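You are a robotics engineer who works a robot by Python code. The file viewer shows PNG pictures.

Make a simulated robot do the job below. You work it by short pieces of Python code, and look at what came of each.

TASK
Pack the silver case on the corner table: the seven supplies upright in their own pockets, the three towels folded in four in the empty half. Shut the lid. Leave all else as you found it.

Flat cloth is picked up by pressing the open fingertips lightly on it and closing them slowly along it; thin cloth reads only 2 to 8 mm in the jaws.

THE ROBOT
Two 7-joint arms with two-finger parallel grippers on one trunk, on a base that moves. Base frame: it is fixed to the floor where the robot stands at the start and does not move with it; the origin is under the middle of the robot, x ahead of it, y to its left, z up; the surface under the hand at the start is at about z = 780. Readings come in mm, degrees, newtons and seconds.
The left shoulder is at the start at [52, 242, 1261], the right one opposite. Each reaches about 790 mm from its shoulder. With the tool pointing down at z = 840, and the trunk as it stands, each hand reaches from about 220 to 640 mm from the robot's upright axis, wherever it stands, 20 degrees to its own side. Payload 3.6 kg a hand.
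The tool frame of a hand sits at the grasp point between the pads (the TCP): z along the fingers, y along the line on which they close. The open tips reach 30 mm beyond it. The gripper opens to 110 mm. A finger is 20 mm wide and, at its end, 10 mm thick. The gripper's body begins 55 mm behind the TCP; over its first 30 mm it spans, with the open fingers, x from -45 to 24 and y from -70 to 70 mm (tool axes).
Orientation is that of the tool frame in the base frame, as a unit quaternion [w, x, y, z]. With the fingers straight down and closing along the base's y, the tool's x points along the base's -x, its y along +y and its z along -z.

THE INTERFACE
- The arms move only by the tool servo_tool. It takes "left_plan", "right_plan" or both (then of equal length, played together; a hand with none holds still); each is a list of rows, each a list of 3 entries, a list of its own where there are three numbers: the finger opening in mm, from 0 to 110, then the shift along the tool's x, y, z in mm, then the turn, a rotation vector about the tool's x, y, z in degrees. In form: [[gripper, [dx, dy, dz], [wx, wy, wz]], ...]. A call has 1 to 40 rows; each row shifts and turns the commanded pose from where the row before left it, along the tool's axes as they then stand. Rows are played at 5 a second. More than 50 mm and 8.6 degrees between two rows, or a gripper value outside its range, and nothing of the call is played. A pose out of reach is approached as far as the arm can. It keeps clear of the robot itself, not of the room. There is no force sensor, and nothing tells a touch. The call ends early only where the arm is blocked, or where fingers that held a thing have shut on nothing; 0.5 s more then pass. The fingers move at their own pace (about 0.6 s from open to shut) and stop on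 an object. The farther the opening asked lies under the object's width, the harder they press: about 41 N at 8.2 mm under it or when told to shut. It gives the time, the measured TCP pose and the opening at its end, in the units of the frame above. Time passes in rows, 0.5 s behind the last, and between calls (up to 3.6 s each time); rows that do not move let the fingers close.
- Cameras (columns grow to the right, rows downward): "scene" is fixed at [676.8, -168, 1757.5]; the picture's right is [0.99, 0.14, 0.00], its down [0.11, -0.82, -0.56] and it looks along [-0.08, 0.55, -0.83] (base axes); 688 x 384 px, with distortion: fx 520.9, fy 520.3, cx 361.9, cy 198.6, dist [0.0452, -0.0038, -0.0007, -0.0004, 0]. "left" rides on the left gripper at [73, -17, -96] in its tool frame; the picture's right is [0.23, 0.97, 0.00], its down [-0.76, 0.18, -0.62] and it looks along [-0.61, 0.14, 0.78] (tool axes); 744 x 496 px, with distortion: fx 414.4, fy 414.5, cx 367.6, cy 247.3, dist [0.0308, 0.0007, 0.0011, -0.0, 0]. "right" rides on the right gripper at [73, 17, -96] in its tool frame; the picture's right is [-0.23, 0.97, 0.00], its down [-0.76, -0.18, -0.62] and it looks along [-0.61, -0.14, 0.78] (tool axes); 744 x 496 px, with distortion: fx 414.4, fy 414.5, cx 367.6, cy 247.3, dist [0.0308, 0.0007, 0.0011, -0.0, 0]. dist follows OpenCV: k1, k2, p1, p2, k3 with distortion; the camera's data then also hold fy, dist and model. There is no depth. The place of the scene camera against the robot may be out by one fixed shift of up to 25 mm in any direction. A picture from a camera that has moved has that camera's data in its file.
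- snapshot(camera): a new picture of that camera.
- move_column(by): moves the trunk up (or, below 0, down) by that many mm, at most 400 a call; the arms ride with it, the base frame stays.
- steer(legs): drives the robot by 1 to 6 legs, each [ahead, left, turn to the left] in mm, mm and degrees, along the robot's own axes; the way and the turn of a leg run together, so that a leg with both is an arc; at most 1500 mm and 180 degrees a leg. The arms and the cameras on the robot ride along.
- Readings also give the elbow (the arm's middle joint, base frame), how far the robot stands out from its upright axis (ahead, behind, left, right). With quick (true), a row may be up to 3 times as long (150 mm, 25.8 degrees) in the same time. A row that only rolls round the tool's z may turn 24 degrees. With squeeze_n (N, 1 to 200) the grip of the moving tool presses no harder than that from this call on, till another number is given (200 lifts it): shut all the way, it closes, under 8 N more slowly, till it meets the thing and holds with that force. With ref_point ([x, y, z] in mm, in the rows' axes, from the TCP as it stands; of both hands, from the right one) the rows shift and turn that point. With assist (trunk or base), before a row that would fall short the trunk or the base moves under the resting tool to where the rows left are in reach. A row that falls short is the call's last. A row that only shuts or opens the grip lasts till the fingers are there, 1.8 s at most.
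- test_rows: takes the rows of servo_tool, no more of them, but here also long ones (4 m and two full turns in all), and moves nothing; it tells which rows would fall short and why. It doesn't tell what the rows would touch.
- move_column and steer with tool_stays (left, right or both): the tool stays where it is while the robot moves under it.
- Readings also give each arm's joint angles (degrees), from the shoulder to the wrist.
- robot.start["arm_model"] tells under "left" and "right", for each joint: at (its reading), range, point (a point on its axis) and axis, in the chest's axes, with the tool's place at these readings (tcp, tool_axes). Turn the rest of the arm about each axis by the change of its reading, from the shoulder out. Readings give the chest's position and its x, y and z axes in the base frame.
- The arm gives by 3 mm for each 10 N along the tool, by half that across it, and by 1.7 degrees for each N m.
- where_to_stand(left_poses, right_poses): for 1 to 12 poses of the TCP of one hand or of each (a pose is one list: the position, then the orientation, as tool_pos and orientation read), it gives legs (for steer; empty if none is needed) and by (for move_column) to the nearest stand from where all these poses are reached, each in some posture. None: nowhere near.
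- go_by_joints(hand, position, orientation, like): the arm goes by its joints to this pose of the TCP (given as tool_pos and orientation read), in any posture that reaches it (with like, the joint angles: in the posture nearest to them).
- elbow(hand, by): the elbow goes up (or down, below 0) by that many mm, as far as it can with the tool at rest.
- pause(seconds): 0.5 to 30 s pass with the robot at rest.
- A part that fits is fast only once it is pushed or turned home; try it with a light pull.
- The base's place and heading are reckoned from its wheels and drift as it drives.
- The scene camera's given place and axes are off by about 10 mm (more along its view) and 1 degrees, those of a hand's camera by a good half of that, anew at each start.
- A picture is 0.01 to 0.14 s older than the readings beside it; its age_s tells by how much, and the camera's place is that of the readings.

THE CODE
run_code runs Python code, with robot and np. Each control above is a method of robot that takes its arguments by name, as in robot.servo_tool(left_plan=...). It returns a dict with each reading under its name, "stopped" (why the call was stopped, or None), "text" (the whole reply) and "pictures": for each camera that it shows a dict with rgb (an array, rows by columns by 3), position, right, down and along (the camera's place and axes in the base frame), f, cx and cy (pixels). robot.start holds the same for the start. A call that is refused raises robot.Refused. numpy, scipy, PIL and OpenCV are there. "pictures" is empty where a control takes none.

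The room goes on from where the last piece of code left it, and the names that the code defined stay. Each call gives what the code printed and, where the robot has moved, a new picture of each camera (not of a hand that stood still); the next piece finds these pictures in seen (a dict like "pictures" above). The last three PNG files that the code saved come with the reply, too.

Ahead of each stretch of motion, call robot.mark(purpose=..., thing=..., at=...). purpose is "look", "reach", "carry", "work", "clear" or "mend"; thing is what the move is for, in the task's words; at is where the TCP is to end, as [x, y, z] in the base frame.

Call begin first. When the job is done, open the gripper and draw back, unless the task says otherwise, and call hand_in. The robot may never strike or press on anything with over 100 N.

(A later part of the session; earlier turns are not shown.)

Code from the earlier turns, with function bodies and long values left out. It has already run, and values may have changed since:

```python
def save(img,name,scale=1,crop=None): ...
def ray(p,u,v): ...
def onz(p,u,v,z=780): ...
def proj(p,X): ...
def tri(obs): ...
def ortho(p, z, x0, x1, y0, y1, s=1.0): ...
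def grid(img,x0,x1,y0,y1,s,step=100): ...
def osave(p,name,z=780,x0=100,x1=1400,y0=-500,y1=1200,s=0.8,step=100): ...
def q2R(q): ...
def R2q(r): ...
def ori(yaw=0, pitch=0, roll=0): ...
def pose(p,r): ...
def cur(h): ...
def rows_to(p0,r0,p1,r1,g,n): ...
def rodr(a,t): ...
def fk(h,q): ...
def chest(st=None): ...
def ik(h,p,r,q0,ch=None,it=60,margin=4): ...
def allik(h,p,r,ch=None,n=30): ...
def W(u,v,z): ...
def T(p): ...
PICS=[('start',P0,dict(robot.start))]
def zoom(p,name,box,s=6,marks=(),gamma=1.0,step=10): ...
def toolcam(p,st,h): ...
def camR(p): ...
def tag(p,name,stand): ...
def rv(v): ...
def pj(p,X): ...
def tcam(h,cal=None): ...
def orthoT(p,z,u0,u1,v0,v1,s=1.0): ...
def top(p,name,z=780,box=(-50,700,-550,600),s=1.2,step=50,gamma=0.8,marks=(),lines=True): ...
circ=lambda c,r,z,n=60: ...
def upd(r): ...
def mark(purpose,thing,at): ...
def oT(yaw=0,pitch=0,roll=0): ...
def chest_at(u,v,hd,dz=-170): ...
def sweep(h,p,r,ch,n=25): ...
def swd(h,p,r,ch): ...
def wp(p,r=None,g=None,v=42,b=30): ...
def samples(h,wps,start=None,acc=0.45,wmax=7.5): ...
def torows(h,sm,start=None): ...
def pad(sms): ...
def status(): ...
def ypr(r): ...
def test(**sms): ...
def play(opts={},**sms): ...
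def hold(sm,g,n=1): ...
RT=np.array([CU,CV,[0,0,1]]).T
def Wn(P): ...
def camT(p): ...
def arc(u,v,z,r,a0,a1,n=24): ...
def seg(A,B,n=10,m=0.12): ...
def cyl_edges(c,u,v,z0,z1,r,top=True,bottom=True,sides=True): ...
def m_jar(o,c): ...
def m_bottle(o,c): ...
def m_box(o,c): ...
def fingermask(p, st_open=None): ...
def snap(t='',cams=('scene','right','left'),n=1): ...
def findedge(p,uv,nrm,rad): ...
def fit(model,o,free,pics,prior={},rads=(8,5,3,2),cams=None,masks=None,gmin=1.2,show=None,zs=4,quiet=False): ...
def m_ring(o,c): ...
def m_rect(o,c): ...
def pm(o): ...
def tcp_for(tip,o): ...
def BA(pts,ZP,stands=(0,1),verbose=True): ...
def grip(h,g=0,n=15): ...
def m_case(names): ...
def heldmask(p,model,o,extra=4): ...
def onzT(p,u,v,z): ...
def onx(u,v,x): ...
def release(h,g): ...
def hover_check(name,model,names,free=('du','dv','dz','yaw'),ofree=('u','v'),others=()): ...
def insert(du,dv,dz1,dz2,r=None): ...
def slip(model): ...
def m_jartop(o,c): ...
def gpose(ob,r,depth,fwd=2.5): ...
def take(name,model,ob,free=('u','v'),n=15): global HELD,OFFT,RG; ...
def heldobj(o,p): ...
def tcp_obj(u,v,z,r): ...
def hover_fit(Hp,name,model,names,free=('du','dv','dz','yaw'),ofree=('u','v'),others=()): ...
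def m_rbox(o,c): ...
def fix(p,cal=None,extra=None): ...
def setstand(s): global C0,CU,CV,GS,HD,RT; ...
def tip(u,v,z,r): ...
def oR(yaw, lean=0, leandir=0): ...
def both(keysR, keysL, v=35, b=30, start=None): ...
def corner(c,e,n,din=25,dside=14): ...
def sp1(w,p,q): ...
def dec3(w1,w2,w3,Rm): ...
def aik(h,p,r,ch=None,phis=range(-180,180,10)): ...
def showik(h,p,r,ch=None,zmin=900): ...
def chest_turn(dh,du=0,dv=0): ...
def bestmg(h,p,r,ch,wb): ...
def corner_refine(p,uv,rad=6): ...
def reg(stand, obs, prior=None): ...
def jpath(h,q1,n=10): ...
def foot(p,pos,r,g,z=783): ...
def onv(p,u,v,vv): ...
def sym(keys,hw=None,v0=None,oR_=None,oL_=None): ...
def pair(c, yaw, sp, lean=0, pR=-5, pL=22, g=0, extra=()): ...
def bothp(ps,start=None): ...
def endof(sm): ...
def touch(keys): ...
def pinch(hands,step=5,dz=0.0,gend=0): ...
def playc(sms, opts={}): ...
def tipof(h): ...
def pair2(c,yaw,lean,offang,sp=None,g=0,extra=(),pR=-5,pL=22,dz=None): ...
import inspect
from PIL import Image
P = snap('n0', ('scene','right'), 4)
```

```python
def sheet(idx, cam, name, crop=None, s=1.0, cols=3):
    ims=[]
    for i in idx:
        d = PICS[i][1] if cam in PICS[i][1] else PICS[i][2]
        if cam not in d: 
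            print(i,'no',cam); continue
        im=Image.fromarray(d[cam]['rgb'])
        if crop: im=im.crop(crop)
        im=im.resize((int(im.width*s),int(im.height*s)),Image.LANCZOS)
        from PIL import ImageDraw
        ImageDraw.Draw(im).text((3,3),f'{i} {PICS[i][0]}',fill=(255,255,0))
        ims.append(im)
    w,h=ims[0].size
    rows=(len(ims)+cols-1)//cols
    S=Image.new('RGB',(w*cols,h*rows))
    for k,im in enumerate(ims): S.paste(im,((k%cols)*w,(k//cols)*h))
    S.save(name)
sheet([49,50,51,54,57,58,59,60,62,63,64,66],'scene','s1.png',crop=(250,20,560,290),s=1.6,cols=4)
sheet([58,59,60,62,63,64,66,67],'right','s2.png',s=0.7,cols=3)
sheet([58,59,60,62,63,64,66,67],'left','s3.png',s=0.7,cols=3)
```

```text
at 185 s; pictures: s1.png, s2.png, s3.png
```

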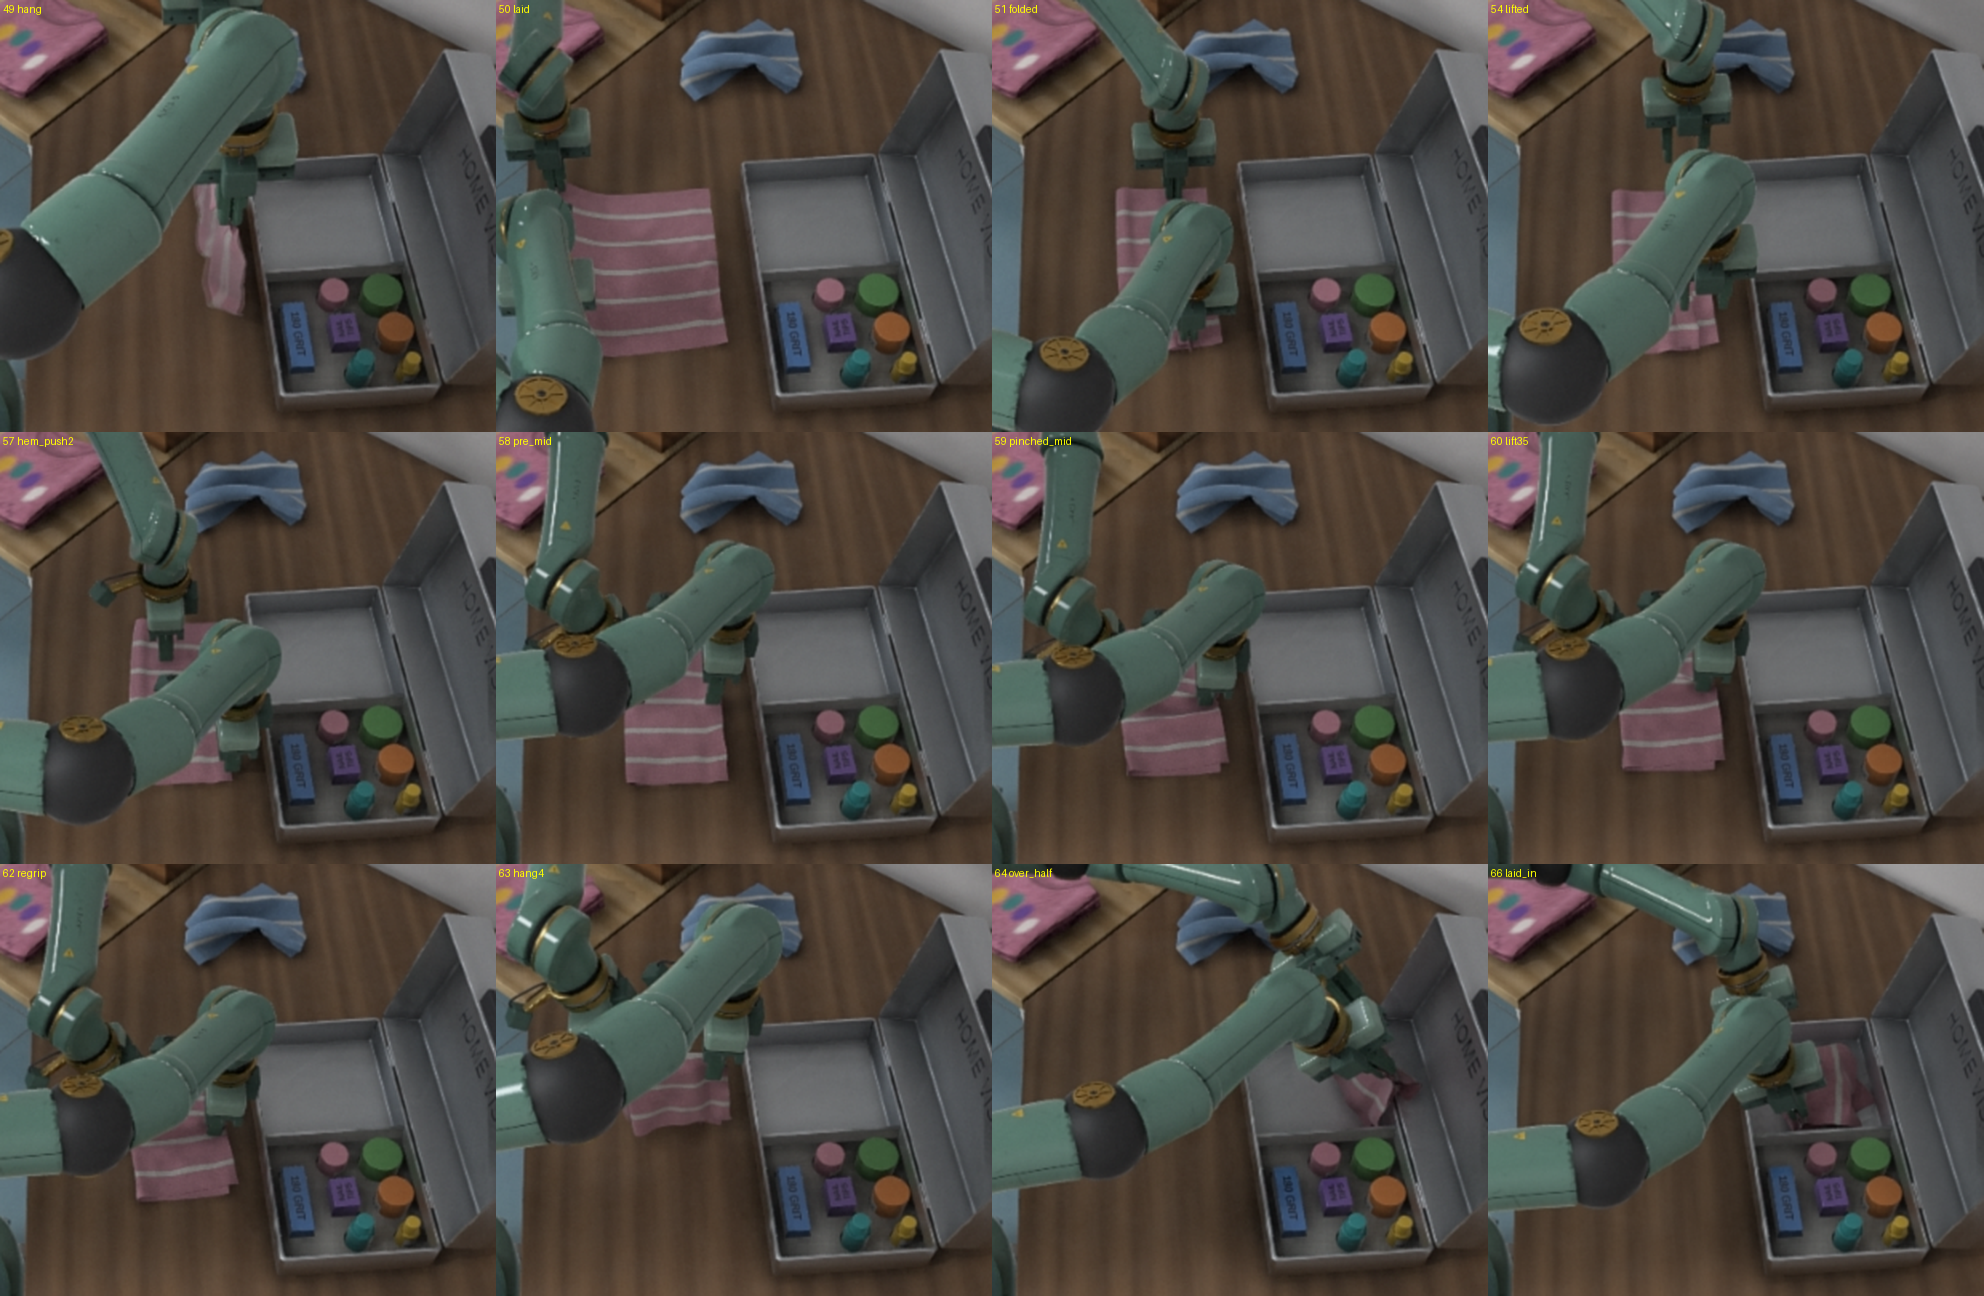

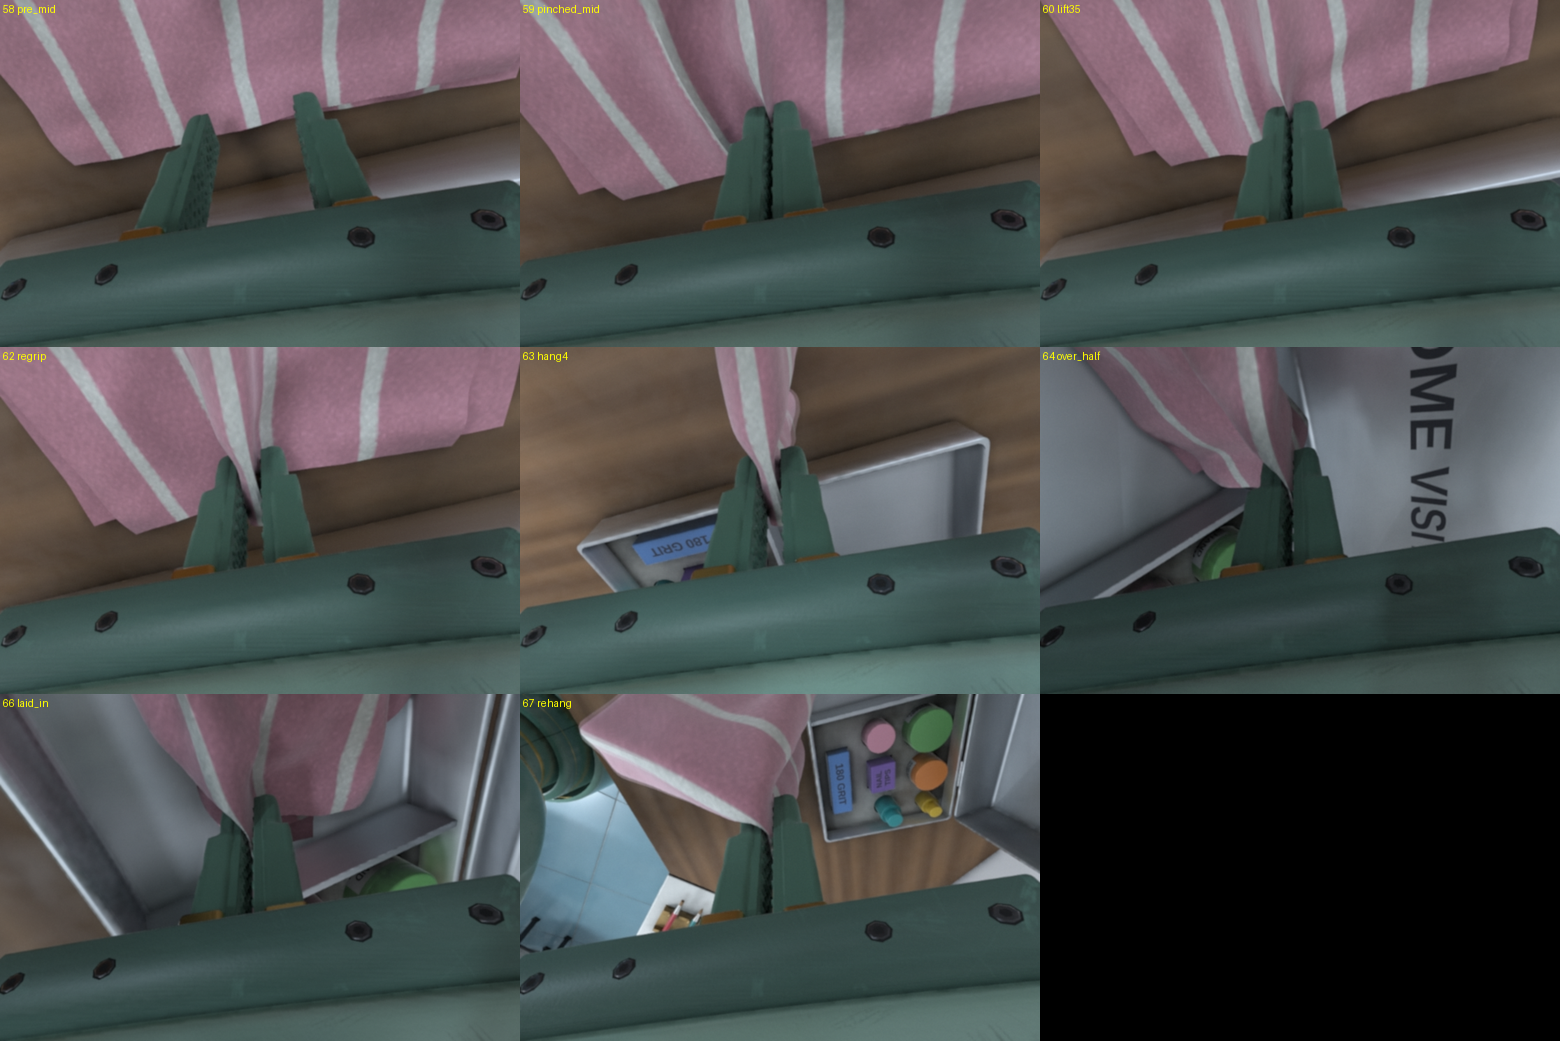

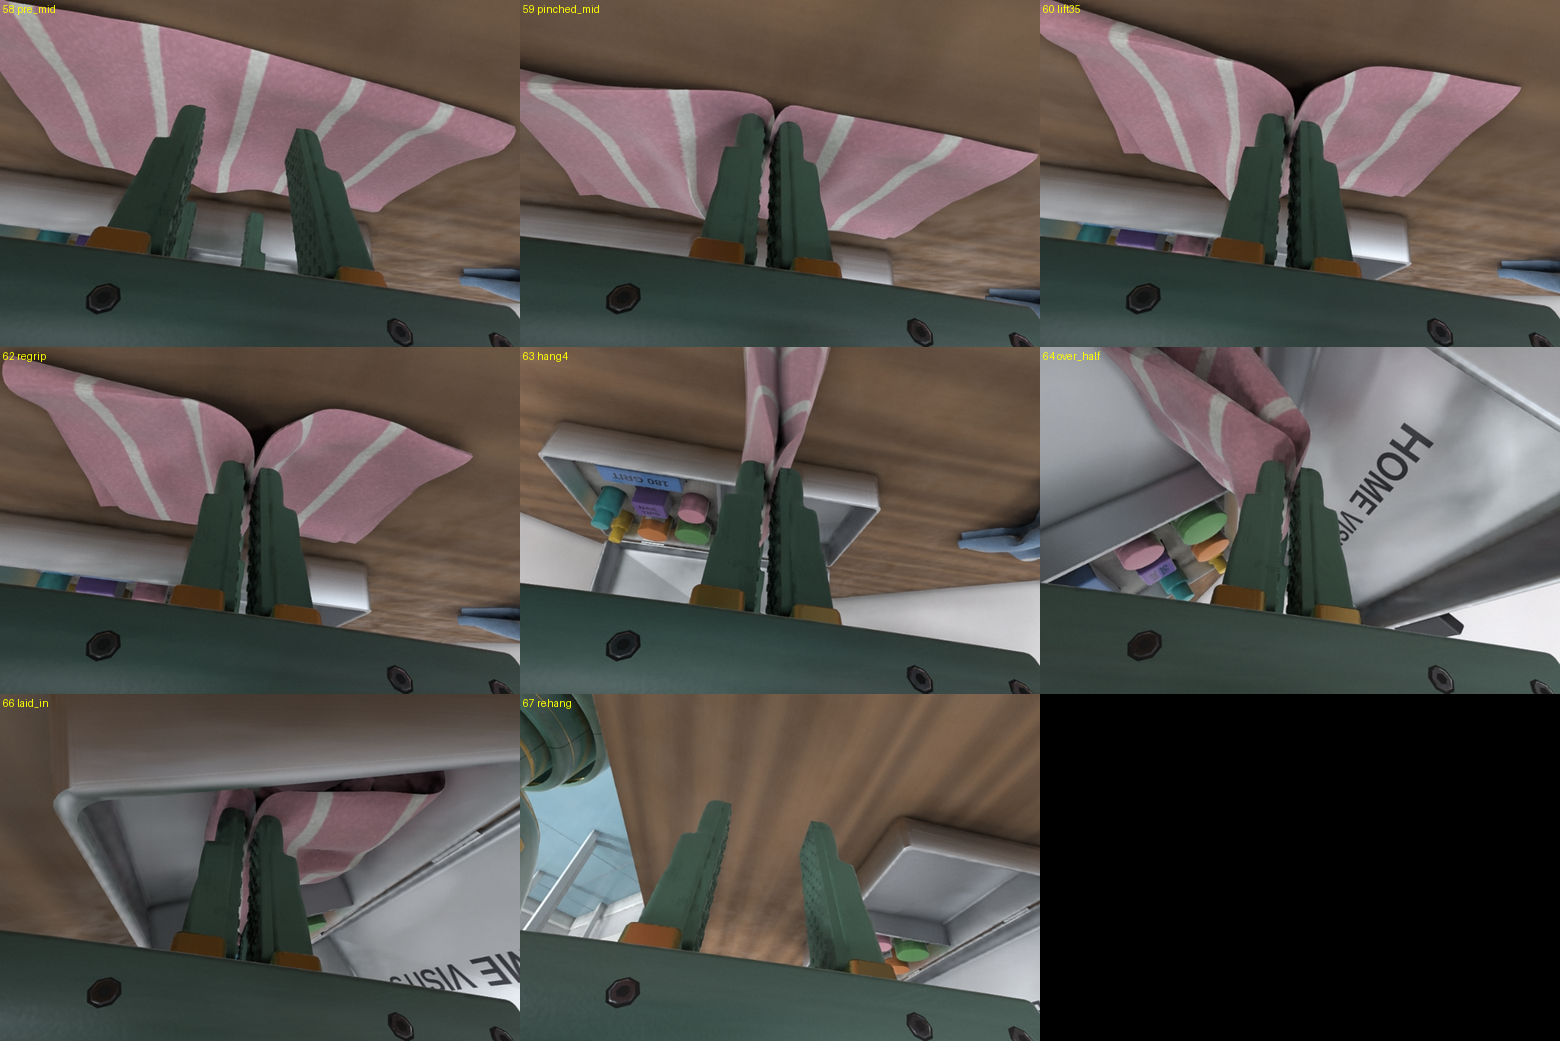

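```python
r=oT(0,80,0); M=r.as_matrix(); print('x',RT.T@M[:,0] if RT.shape==(3,3) else M[:,0],'z',RT.T@M[:,2])
for i in [58,63,64,65,66]:
    st=PICS[i][2] if 'scene' in PICS[i][1] else PICS[i][1]
    if i==58: print(st.keys())
print(cur('right')); print(tipof('right'))
ch=chest(); print(ch)
for yaw,pitch,uvz in [(0,80,(290,-30,1120)),(-20,80,(290,-60,1120)),(20,80,(290,-10,1120)),(0,70,(290,-30,1120)),(-30,75,(290,-80,1120))]:
    r=oT(yaw,pitch,0)
    sm=samples('right',[wp(tip(*uvz,r),r)])
    print(yaw,pitch,len(sm)); rr=test(right=sm)
```

```text
x [-0.2  0.  -1. ] z [ 1.   0.  -0.2]
dict_keys(['stopped', 'text', 'time_s', 'left_tool_pos', 'left_orientation', 'left_opening', 'left_joint angles', 'left_elbow', 'right_tool_pos', 'right_orientation', 'right_opening', 'right_joint angles', 'right_elbow', 'trunk travel left (down, up)', 'robot x, y, heading', 'stands out', 'chest position', 'chest axes', 'pictures', 'arm_model', "right joints allow a turn about the tool's z of", 'right hand out of reach, approached as far as the arm can', "left joints allow a turn about the tool's z of"])
(array([ 668. ,  471.4, 1140.3]), Rotation.from_matrix(array([[-0.2,  1. , -0. ],
                            [ 1. ,  0.2, -0. ],
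                            [ 0. , -0. , -1. ]])))
(array([ 290.8,  -10.1, 1110.3]), Rotation.from_matrix(array([[-0.2,  1. , -0. ],
                            [ 1. ,  0.2, -0. ],
                            [ 0. , -0. , -1. ]])))
(array([ 187.4,  378.2, 1096.1]), array([[ 0.9, -0.2,  0.2],
       [ 0.2,  1. ,  0.1],
       [-0.2, -0. ,  1. ]]))
0 80 18
18 rows; test: every row is in reach
-20 80 16
16 rows; test: every row is in reach
20 80 20
20 rows; test: right hand would fall short: row 19 (row 19: joint 1, 5 at its end (1 is at the shoulder); short by 2.0 mm and 4.0 degrees; another posture of the arm reaches the last pose; with assist the robot looks for a place from which the rows are in reach)
0 70 17
17 rows; test: every row is in reach
-30 75 15
15 rows; test: every row is in reach
at 185 s; pictures: scene
```

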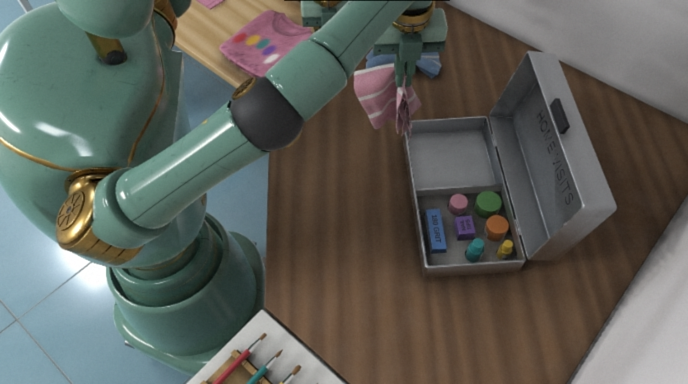

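```python
r=oT(0,80,0)
sm=samples('right',[wp(tip(290,-30,1120,r),r)])
mark('mend','pink towel',tip(290,-30,1120,r))
rr=play(right=sm); status()
P=snap('pitched',('scene','right','left'),2)
zoom(P['scene'],'z1.png',(300,40,480,220),s=6,gamma=0.8)
```

```text
right 18 rows; err [-0.6  0.2 -0. ] 0.1 open 3.1
right [ 259.9  -29.8 1125.2] yaw/pitch/roll [ 0.1 80.1  0. ] open 3.1 q [ 161.    4. -128.  124. -158.   90.  -73.] elb [  13. -244. 1344.]
left [170.7 246.9 980.2] yaw/pitch/roll [-89.9  11.9  -0.4] open 35.1 q [ 106.   60.  -78.  115.  141. -113.    2.] elb [ -17.  496. 1103.]
chest [-198.6   -8.4 1095.9] t 188.9
at 190 s; pictures: scene, right, z1.png
```

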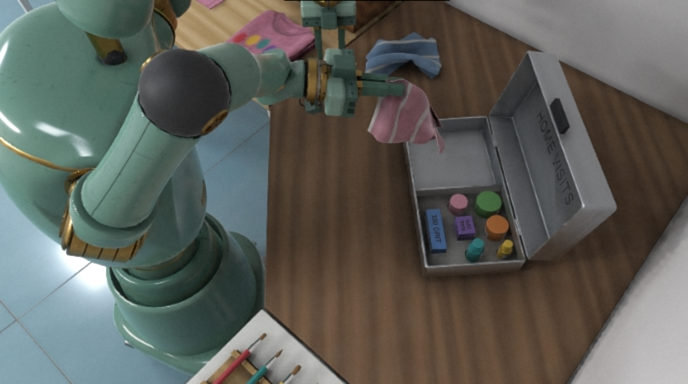

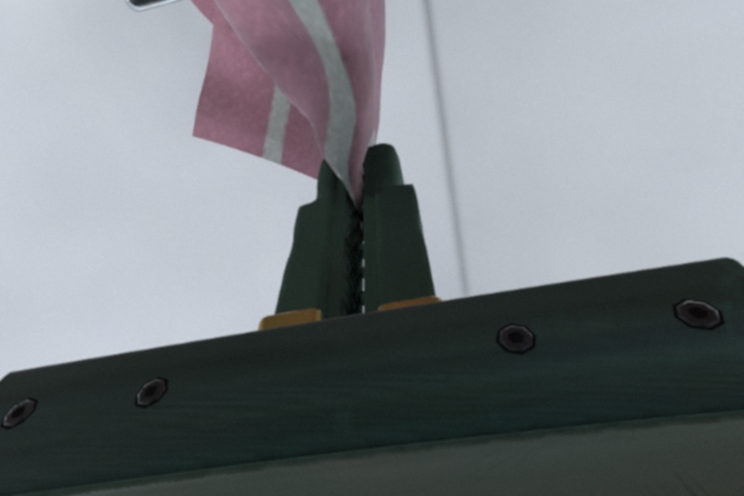

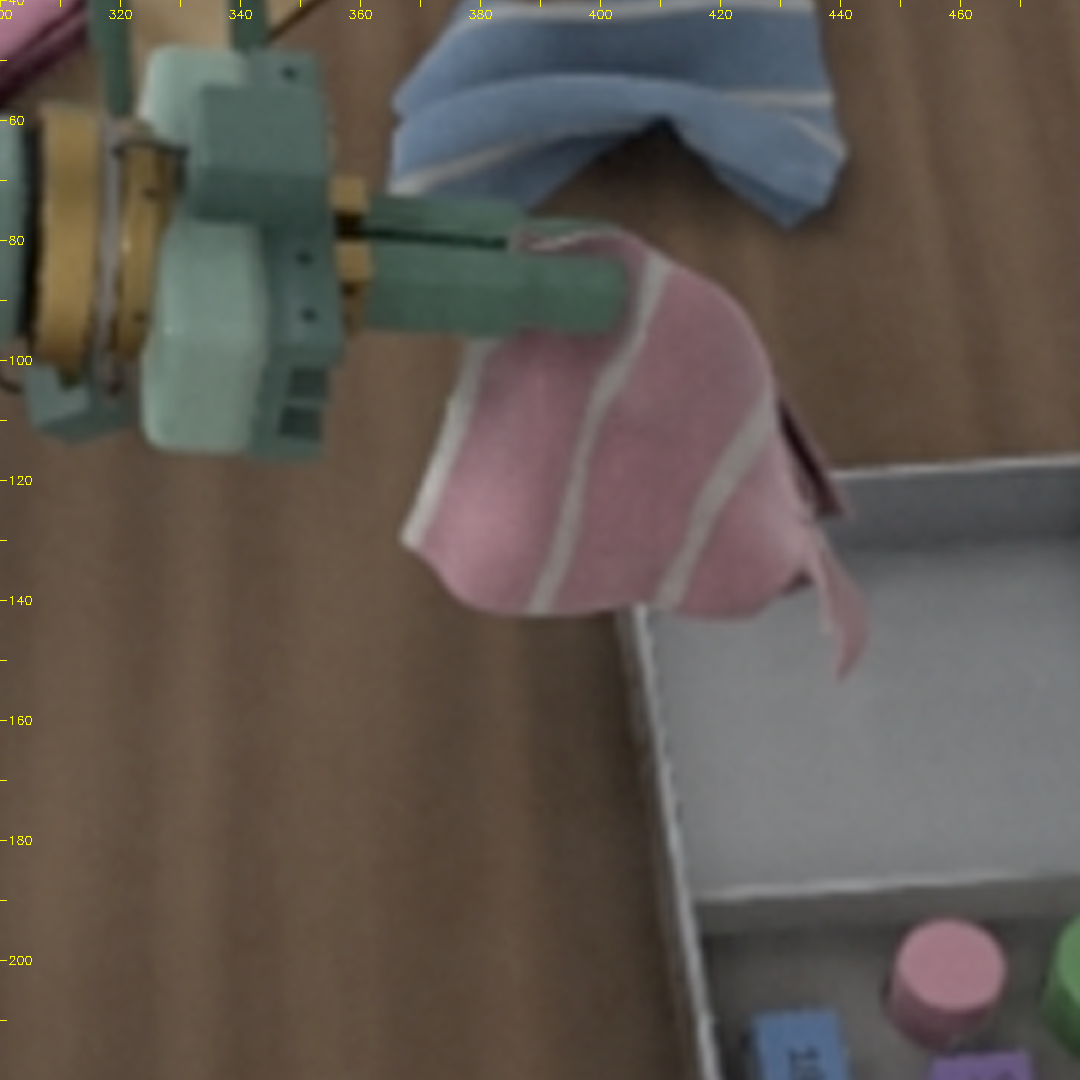

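```python
from scipy.spatial.transform import Rotation as Rot
def rollu(r,deg):  # turn about table's u axis
    ax=W(1,0,0)-W(0,0,0); return Rot.from_rotvec(np.radians(deg)*ax)*r
def pitchv(r,deg):
    ax=W(0,1,0)-W(0,0,0); return Rot.from_rotvec(np.radians(deg)*ax)*r
r45=oT(0,42,0)
for sgn,v0 in [(1,40),(-1,-160)]:
    r2=rollu(r45,sgn*40)
    print(sgn,'z',RT.T@r2.as_matrix()[:,2])
    sm=samples('right',[wp(tip(200,v0,985,r45),r45),wp(tip(200,v0-sgn*60,915,rollu(r45,sgn*15)),rollu(r45,sgn*15)),wp(tip(200,v0-sgn*170,828,r2),r2)])
    test(right=sm)
```

```text
1 z [ 0.7  0.5 -0.6]
13 rows; test: right hand would fall short: row 10, 11, 12, 13 (row 10: joint 5 at its end (1 is at the shoulder); short by 29.0 mm and 5.0 degrees; another posture of the arm reaches the last pose; with assist the robot looks for a place from which the rows are in reach)
-1 z [ 0.7 -0.5 -0.6]
13 rows; test: every row is in reach
at 190 s; pictures: scene
```

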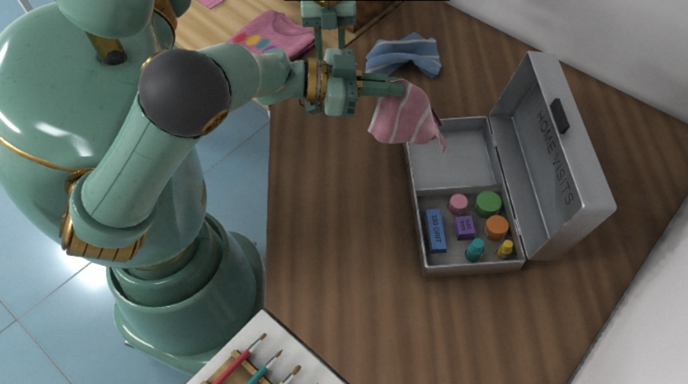

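```python
r45=oT(0,42,0)
sm=samples('right',[wp(tip(195,-150,990,r45),r45)])
mark('mend','pink towel',tip(195,-150,990,r45))
rr=play(right=sm); status()
P=snap('diag',('scene','right','left'),2)
zoom(P['scene'],'z1.png',(280,100,460,280),s=6,gamma=0.8)
zoom(P['left'],'z2.png',(200,150,560,400),s=4,gamma=0.8,step=20)
```

```text
right 8 rows; err [ 0.1 -0.  -0.3] 0.35 open 3.1
right [ 175. -150. 1012.] yaw/pitch/roll [ 0.3 42.2  0. ] open 3.1 q [ 150.   38. -121.  143. -136.   85.  -95.] elb [  26. -414. 1271.]
left [170.5 246.9 980.2] yaw/pitch/roll [-89.9  11.9  -0.4] open 35.1 q [ 105.   60.  -78.  115.  141. -113.    2.] elb [ -18.  496. 1103.]
chest [-198.9   -8.3 1097.3] t 192.1
at 193 s; pictures: scene, right, z1.png, z2.png
```

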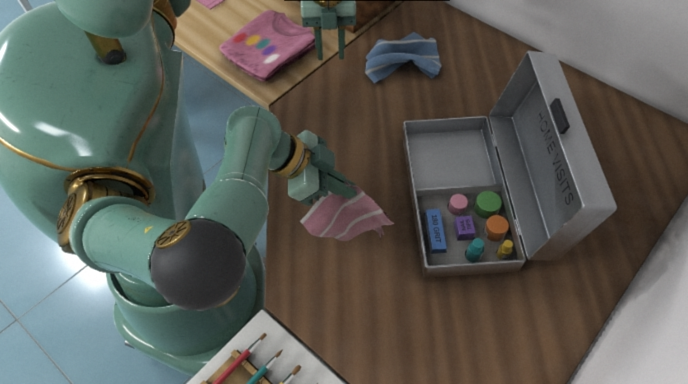

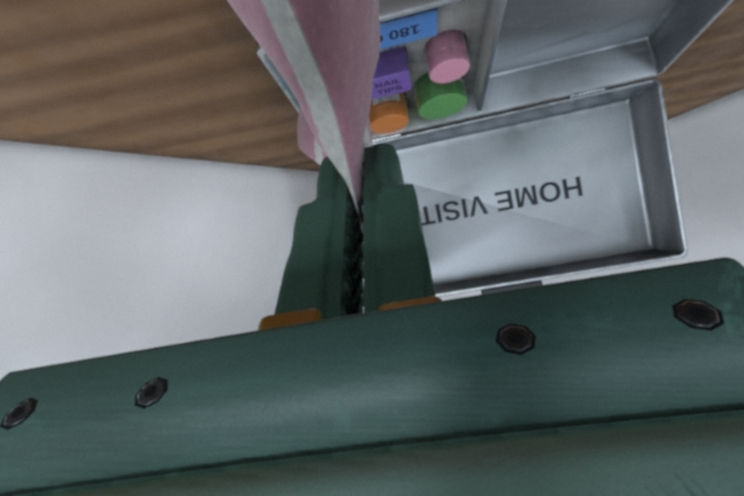

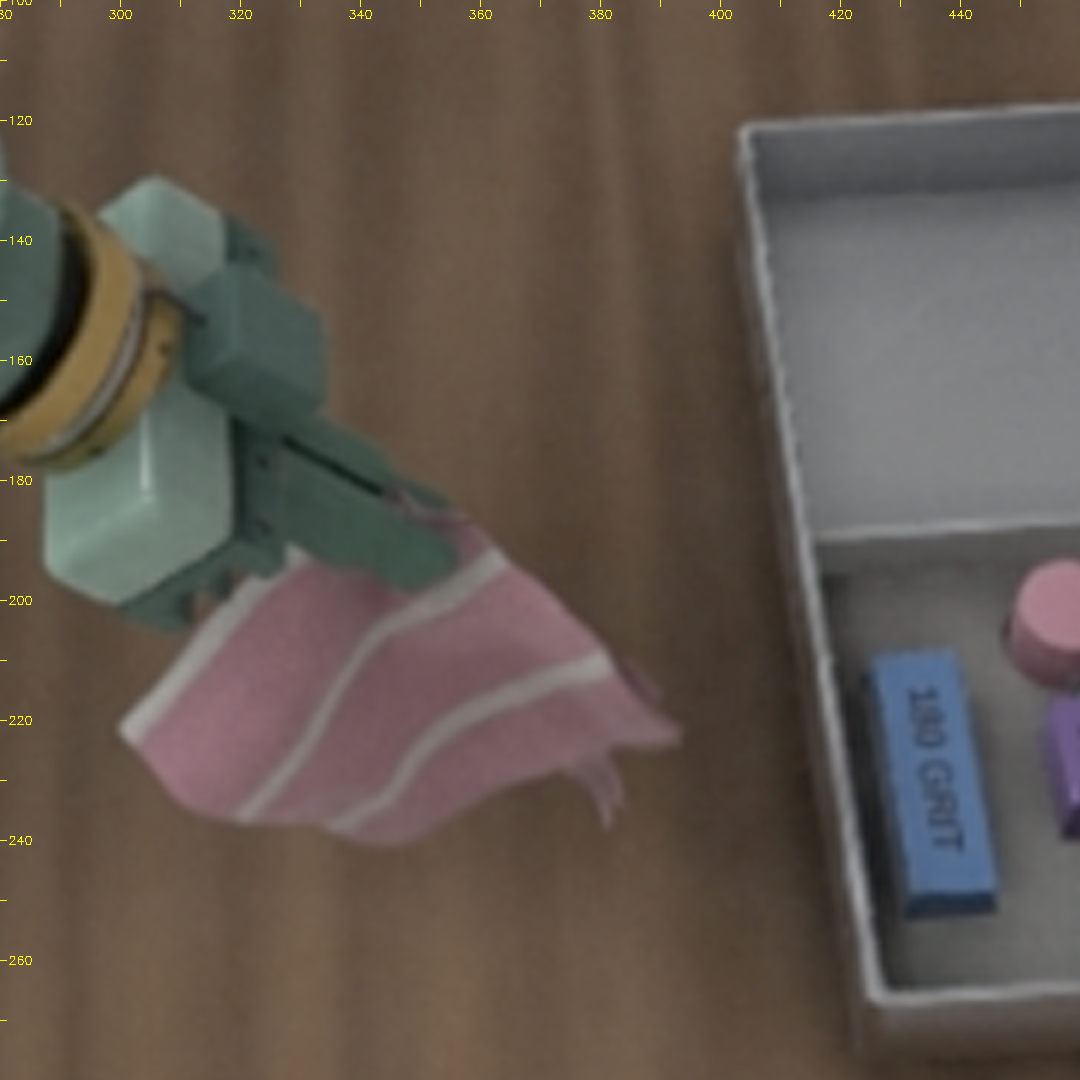

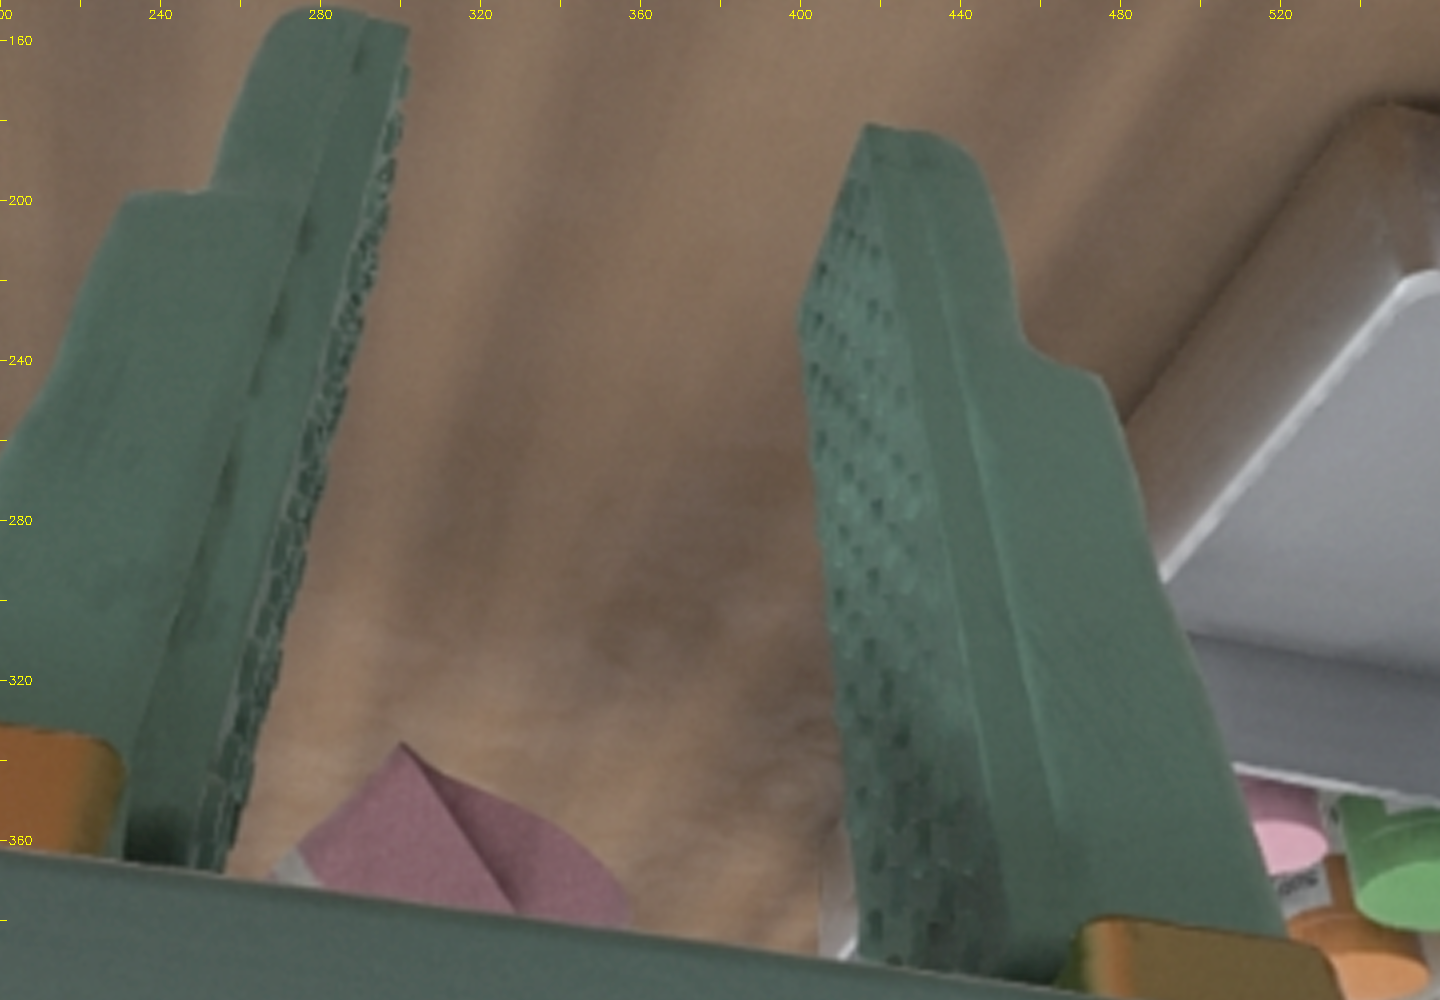

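```python
print(onv(P['left'],300,335,-150))
def rl(a): return rollu(r45,-a)
keys=[(195,-120,955,5),(195,-50,905,18),(195,20,858,32),(195,75,830,42)]
sm=samples('right',[wp(tip(u,v,z,rl(a)),rl(a),v=28) for u,v,z,a in keys])
r_=test(right=sm)
# clearance of body and camera above the table
def lowest(p,r):
    pts=[(x,y,z) for x in(-45,24) for y in(-70,70) for z in(-55,-85)]+[(73+dx,17+dy,-96+dz) for dx in(-22,22) for dy in(-25,25) for dz in (-20,20)]
    q=np.array([p+r.apply(a) for a in pts]); return q[:,2].min()
print(lowest(tip(195,75,830,rl(42)),rl(42)))
```

```text
[ 166.4 -150.   801. ]
12 rows; test: right hand would fall short: row 11, 12 (row 11: joint 2, 5 at its end (1 is at the shoulder); short by 12.0 mm and 2.0 degrees; the last pose is in reach with the trunk moved by 50.0 mm; with assist the robot looks for a place from which the rows are in reach)
813.1967330561181
at 193 s; pictures: scene
```

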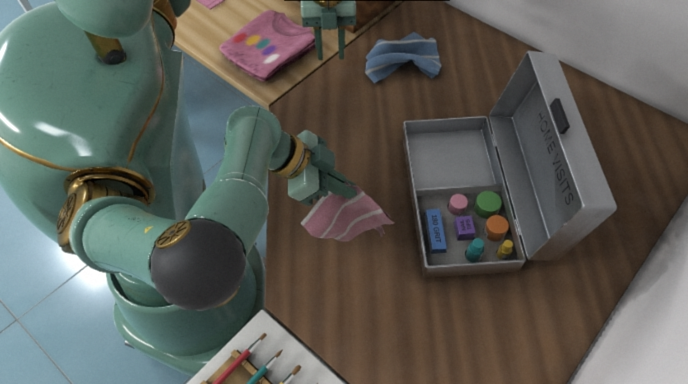

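```python
keys=[(195,-120,968,5),(195,-60,920,16),(195,0,865,30),(195,40,828,38)]
sm=samples('right',[wp(tip(u,v,z,rl(a)),rl(a),v=28) for u,v,z,a in keys])
r_=test(right=sm)
if 'every row' in r_['text']:
    mark('mend','pink towel',tip(195,40,828,rl(38)))
    rr=play(right=sm); status()
    P=snap('side_laid',('scene','right','left'),2)
    zoom(P['scene'],'z1.png',(260,100,440,280),s=6,gamma=0.8)
    Image.fromarray(P['left']['rgb']).save('z2.png')
```

```text
11 rows; test: every row is in reach
right 11 rows; err [ 1.4  0.  -0.2] 0.36 open 3.1
right [176.4  53.8 845.4] yaw/pitch/roll [ -0.4  42.  -37.9] open 3.1 q [ 113.  -23. -122.   89. -154.  126. -124.] elb [  98.  -94. 1119.]
left [170.7 246.6 980.1] yaw/pitch/roll [-89.9  11.9  -0.4] open 35.1 q [ 106.   60.  -78.  115.  141. -113.    2.] elb [ -17.  496. 1103.]
chest [-198.6   -8.5 1096.1] t 196.0
at 196 s; pictures: scene, right, z1.png, z2.png
```

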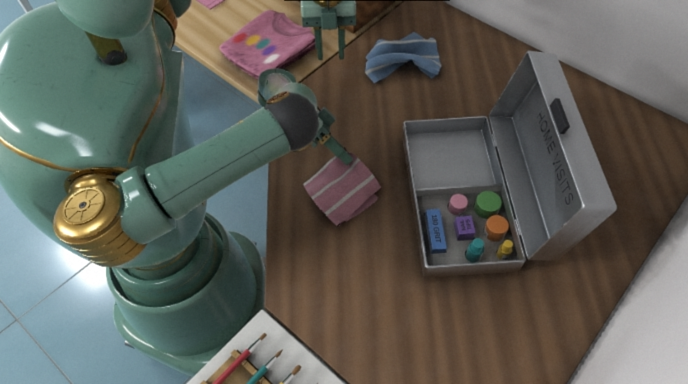

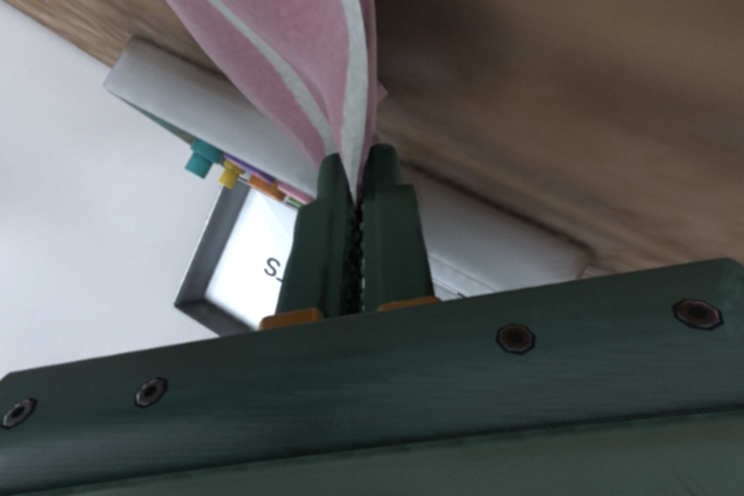

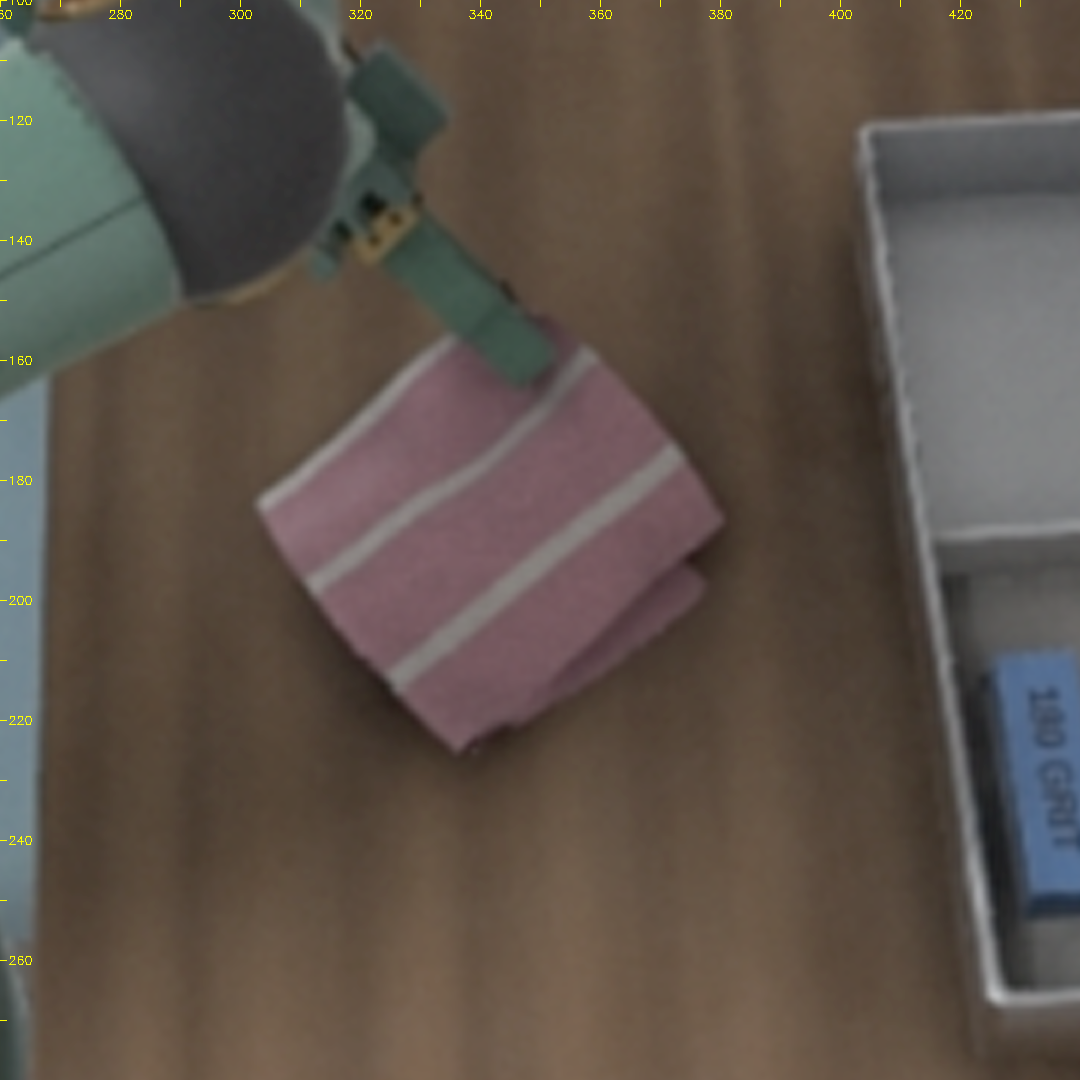

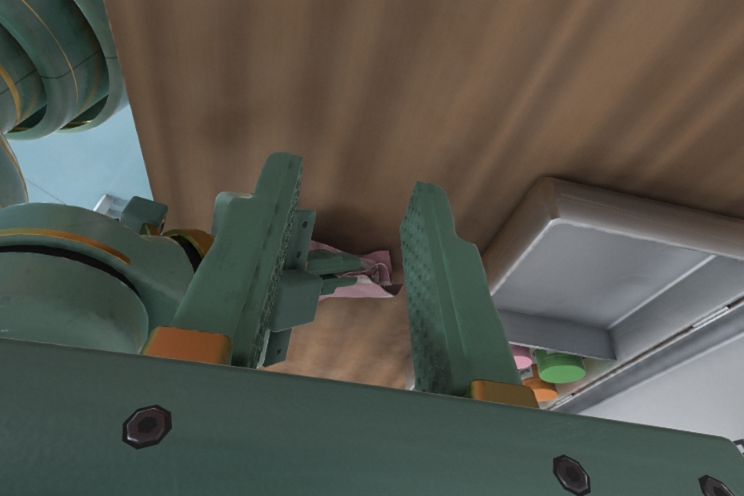

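```python
P=snap('side_laid',('scene','right','left'),6)
zoom(P['left'],'z2.png',(300,225,420,310),s=12,gamma=0.8)
top(P['scene'],'z1.png',z=790,box=(50,340,-160,110),s=4,step=25)
```

```text
at 196 s; pictures: z2.png, z1.png
```

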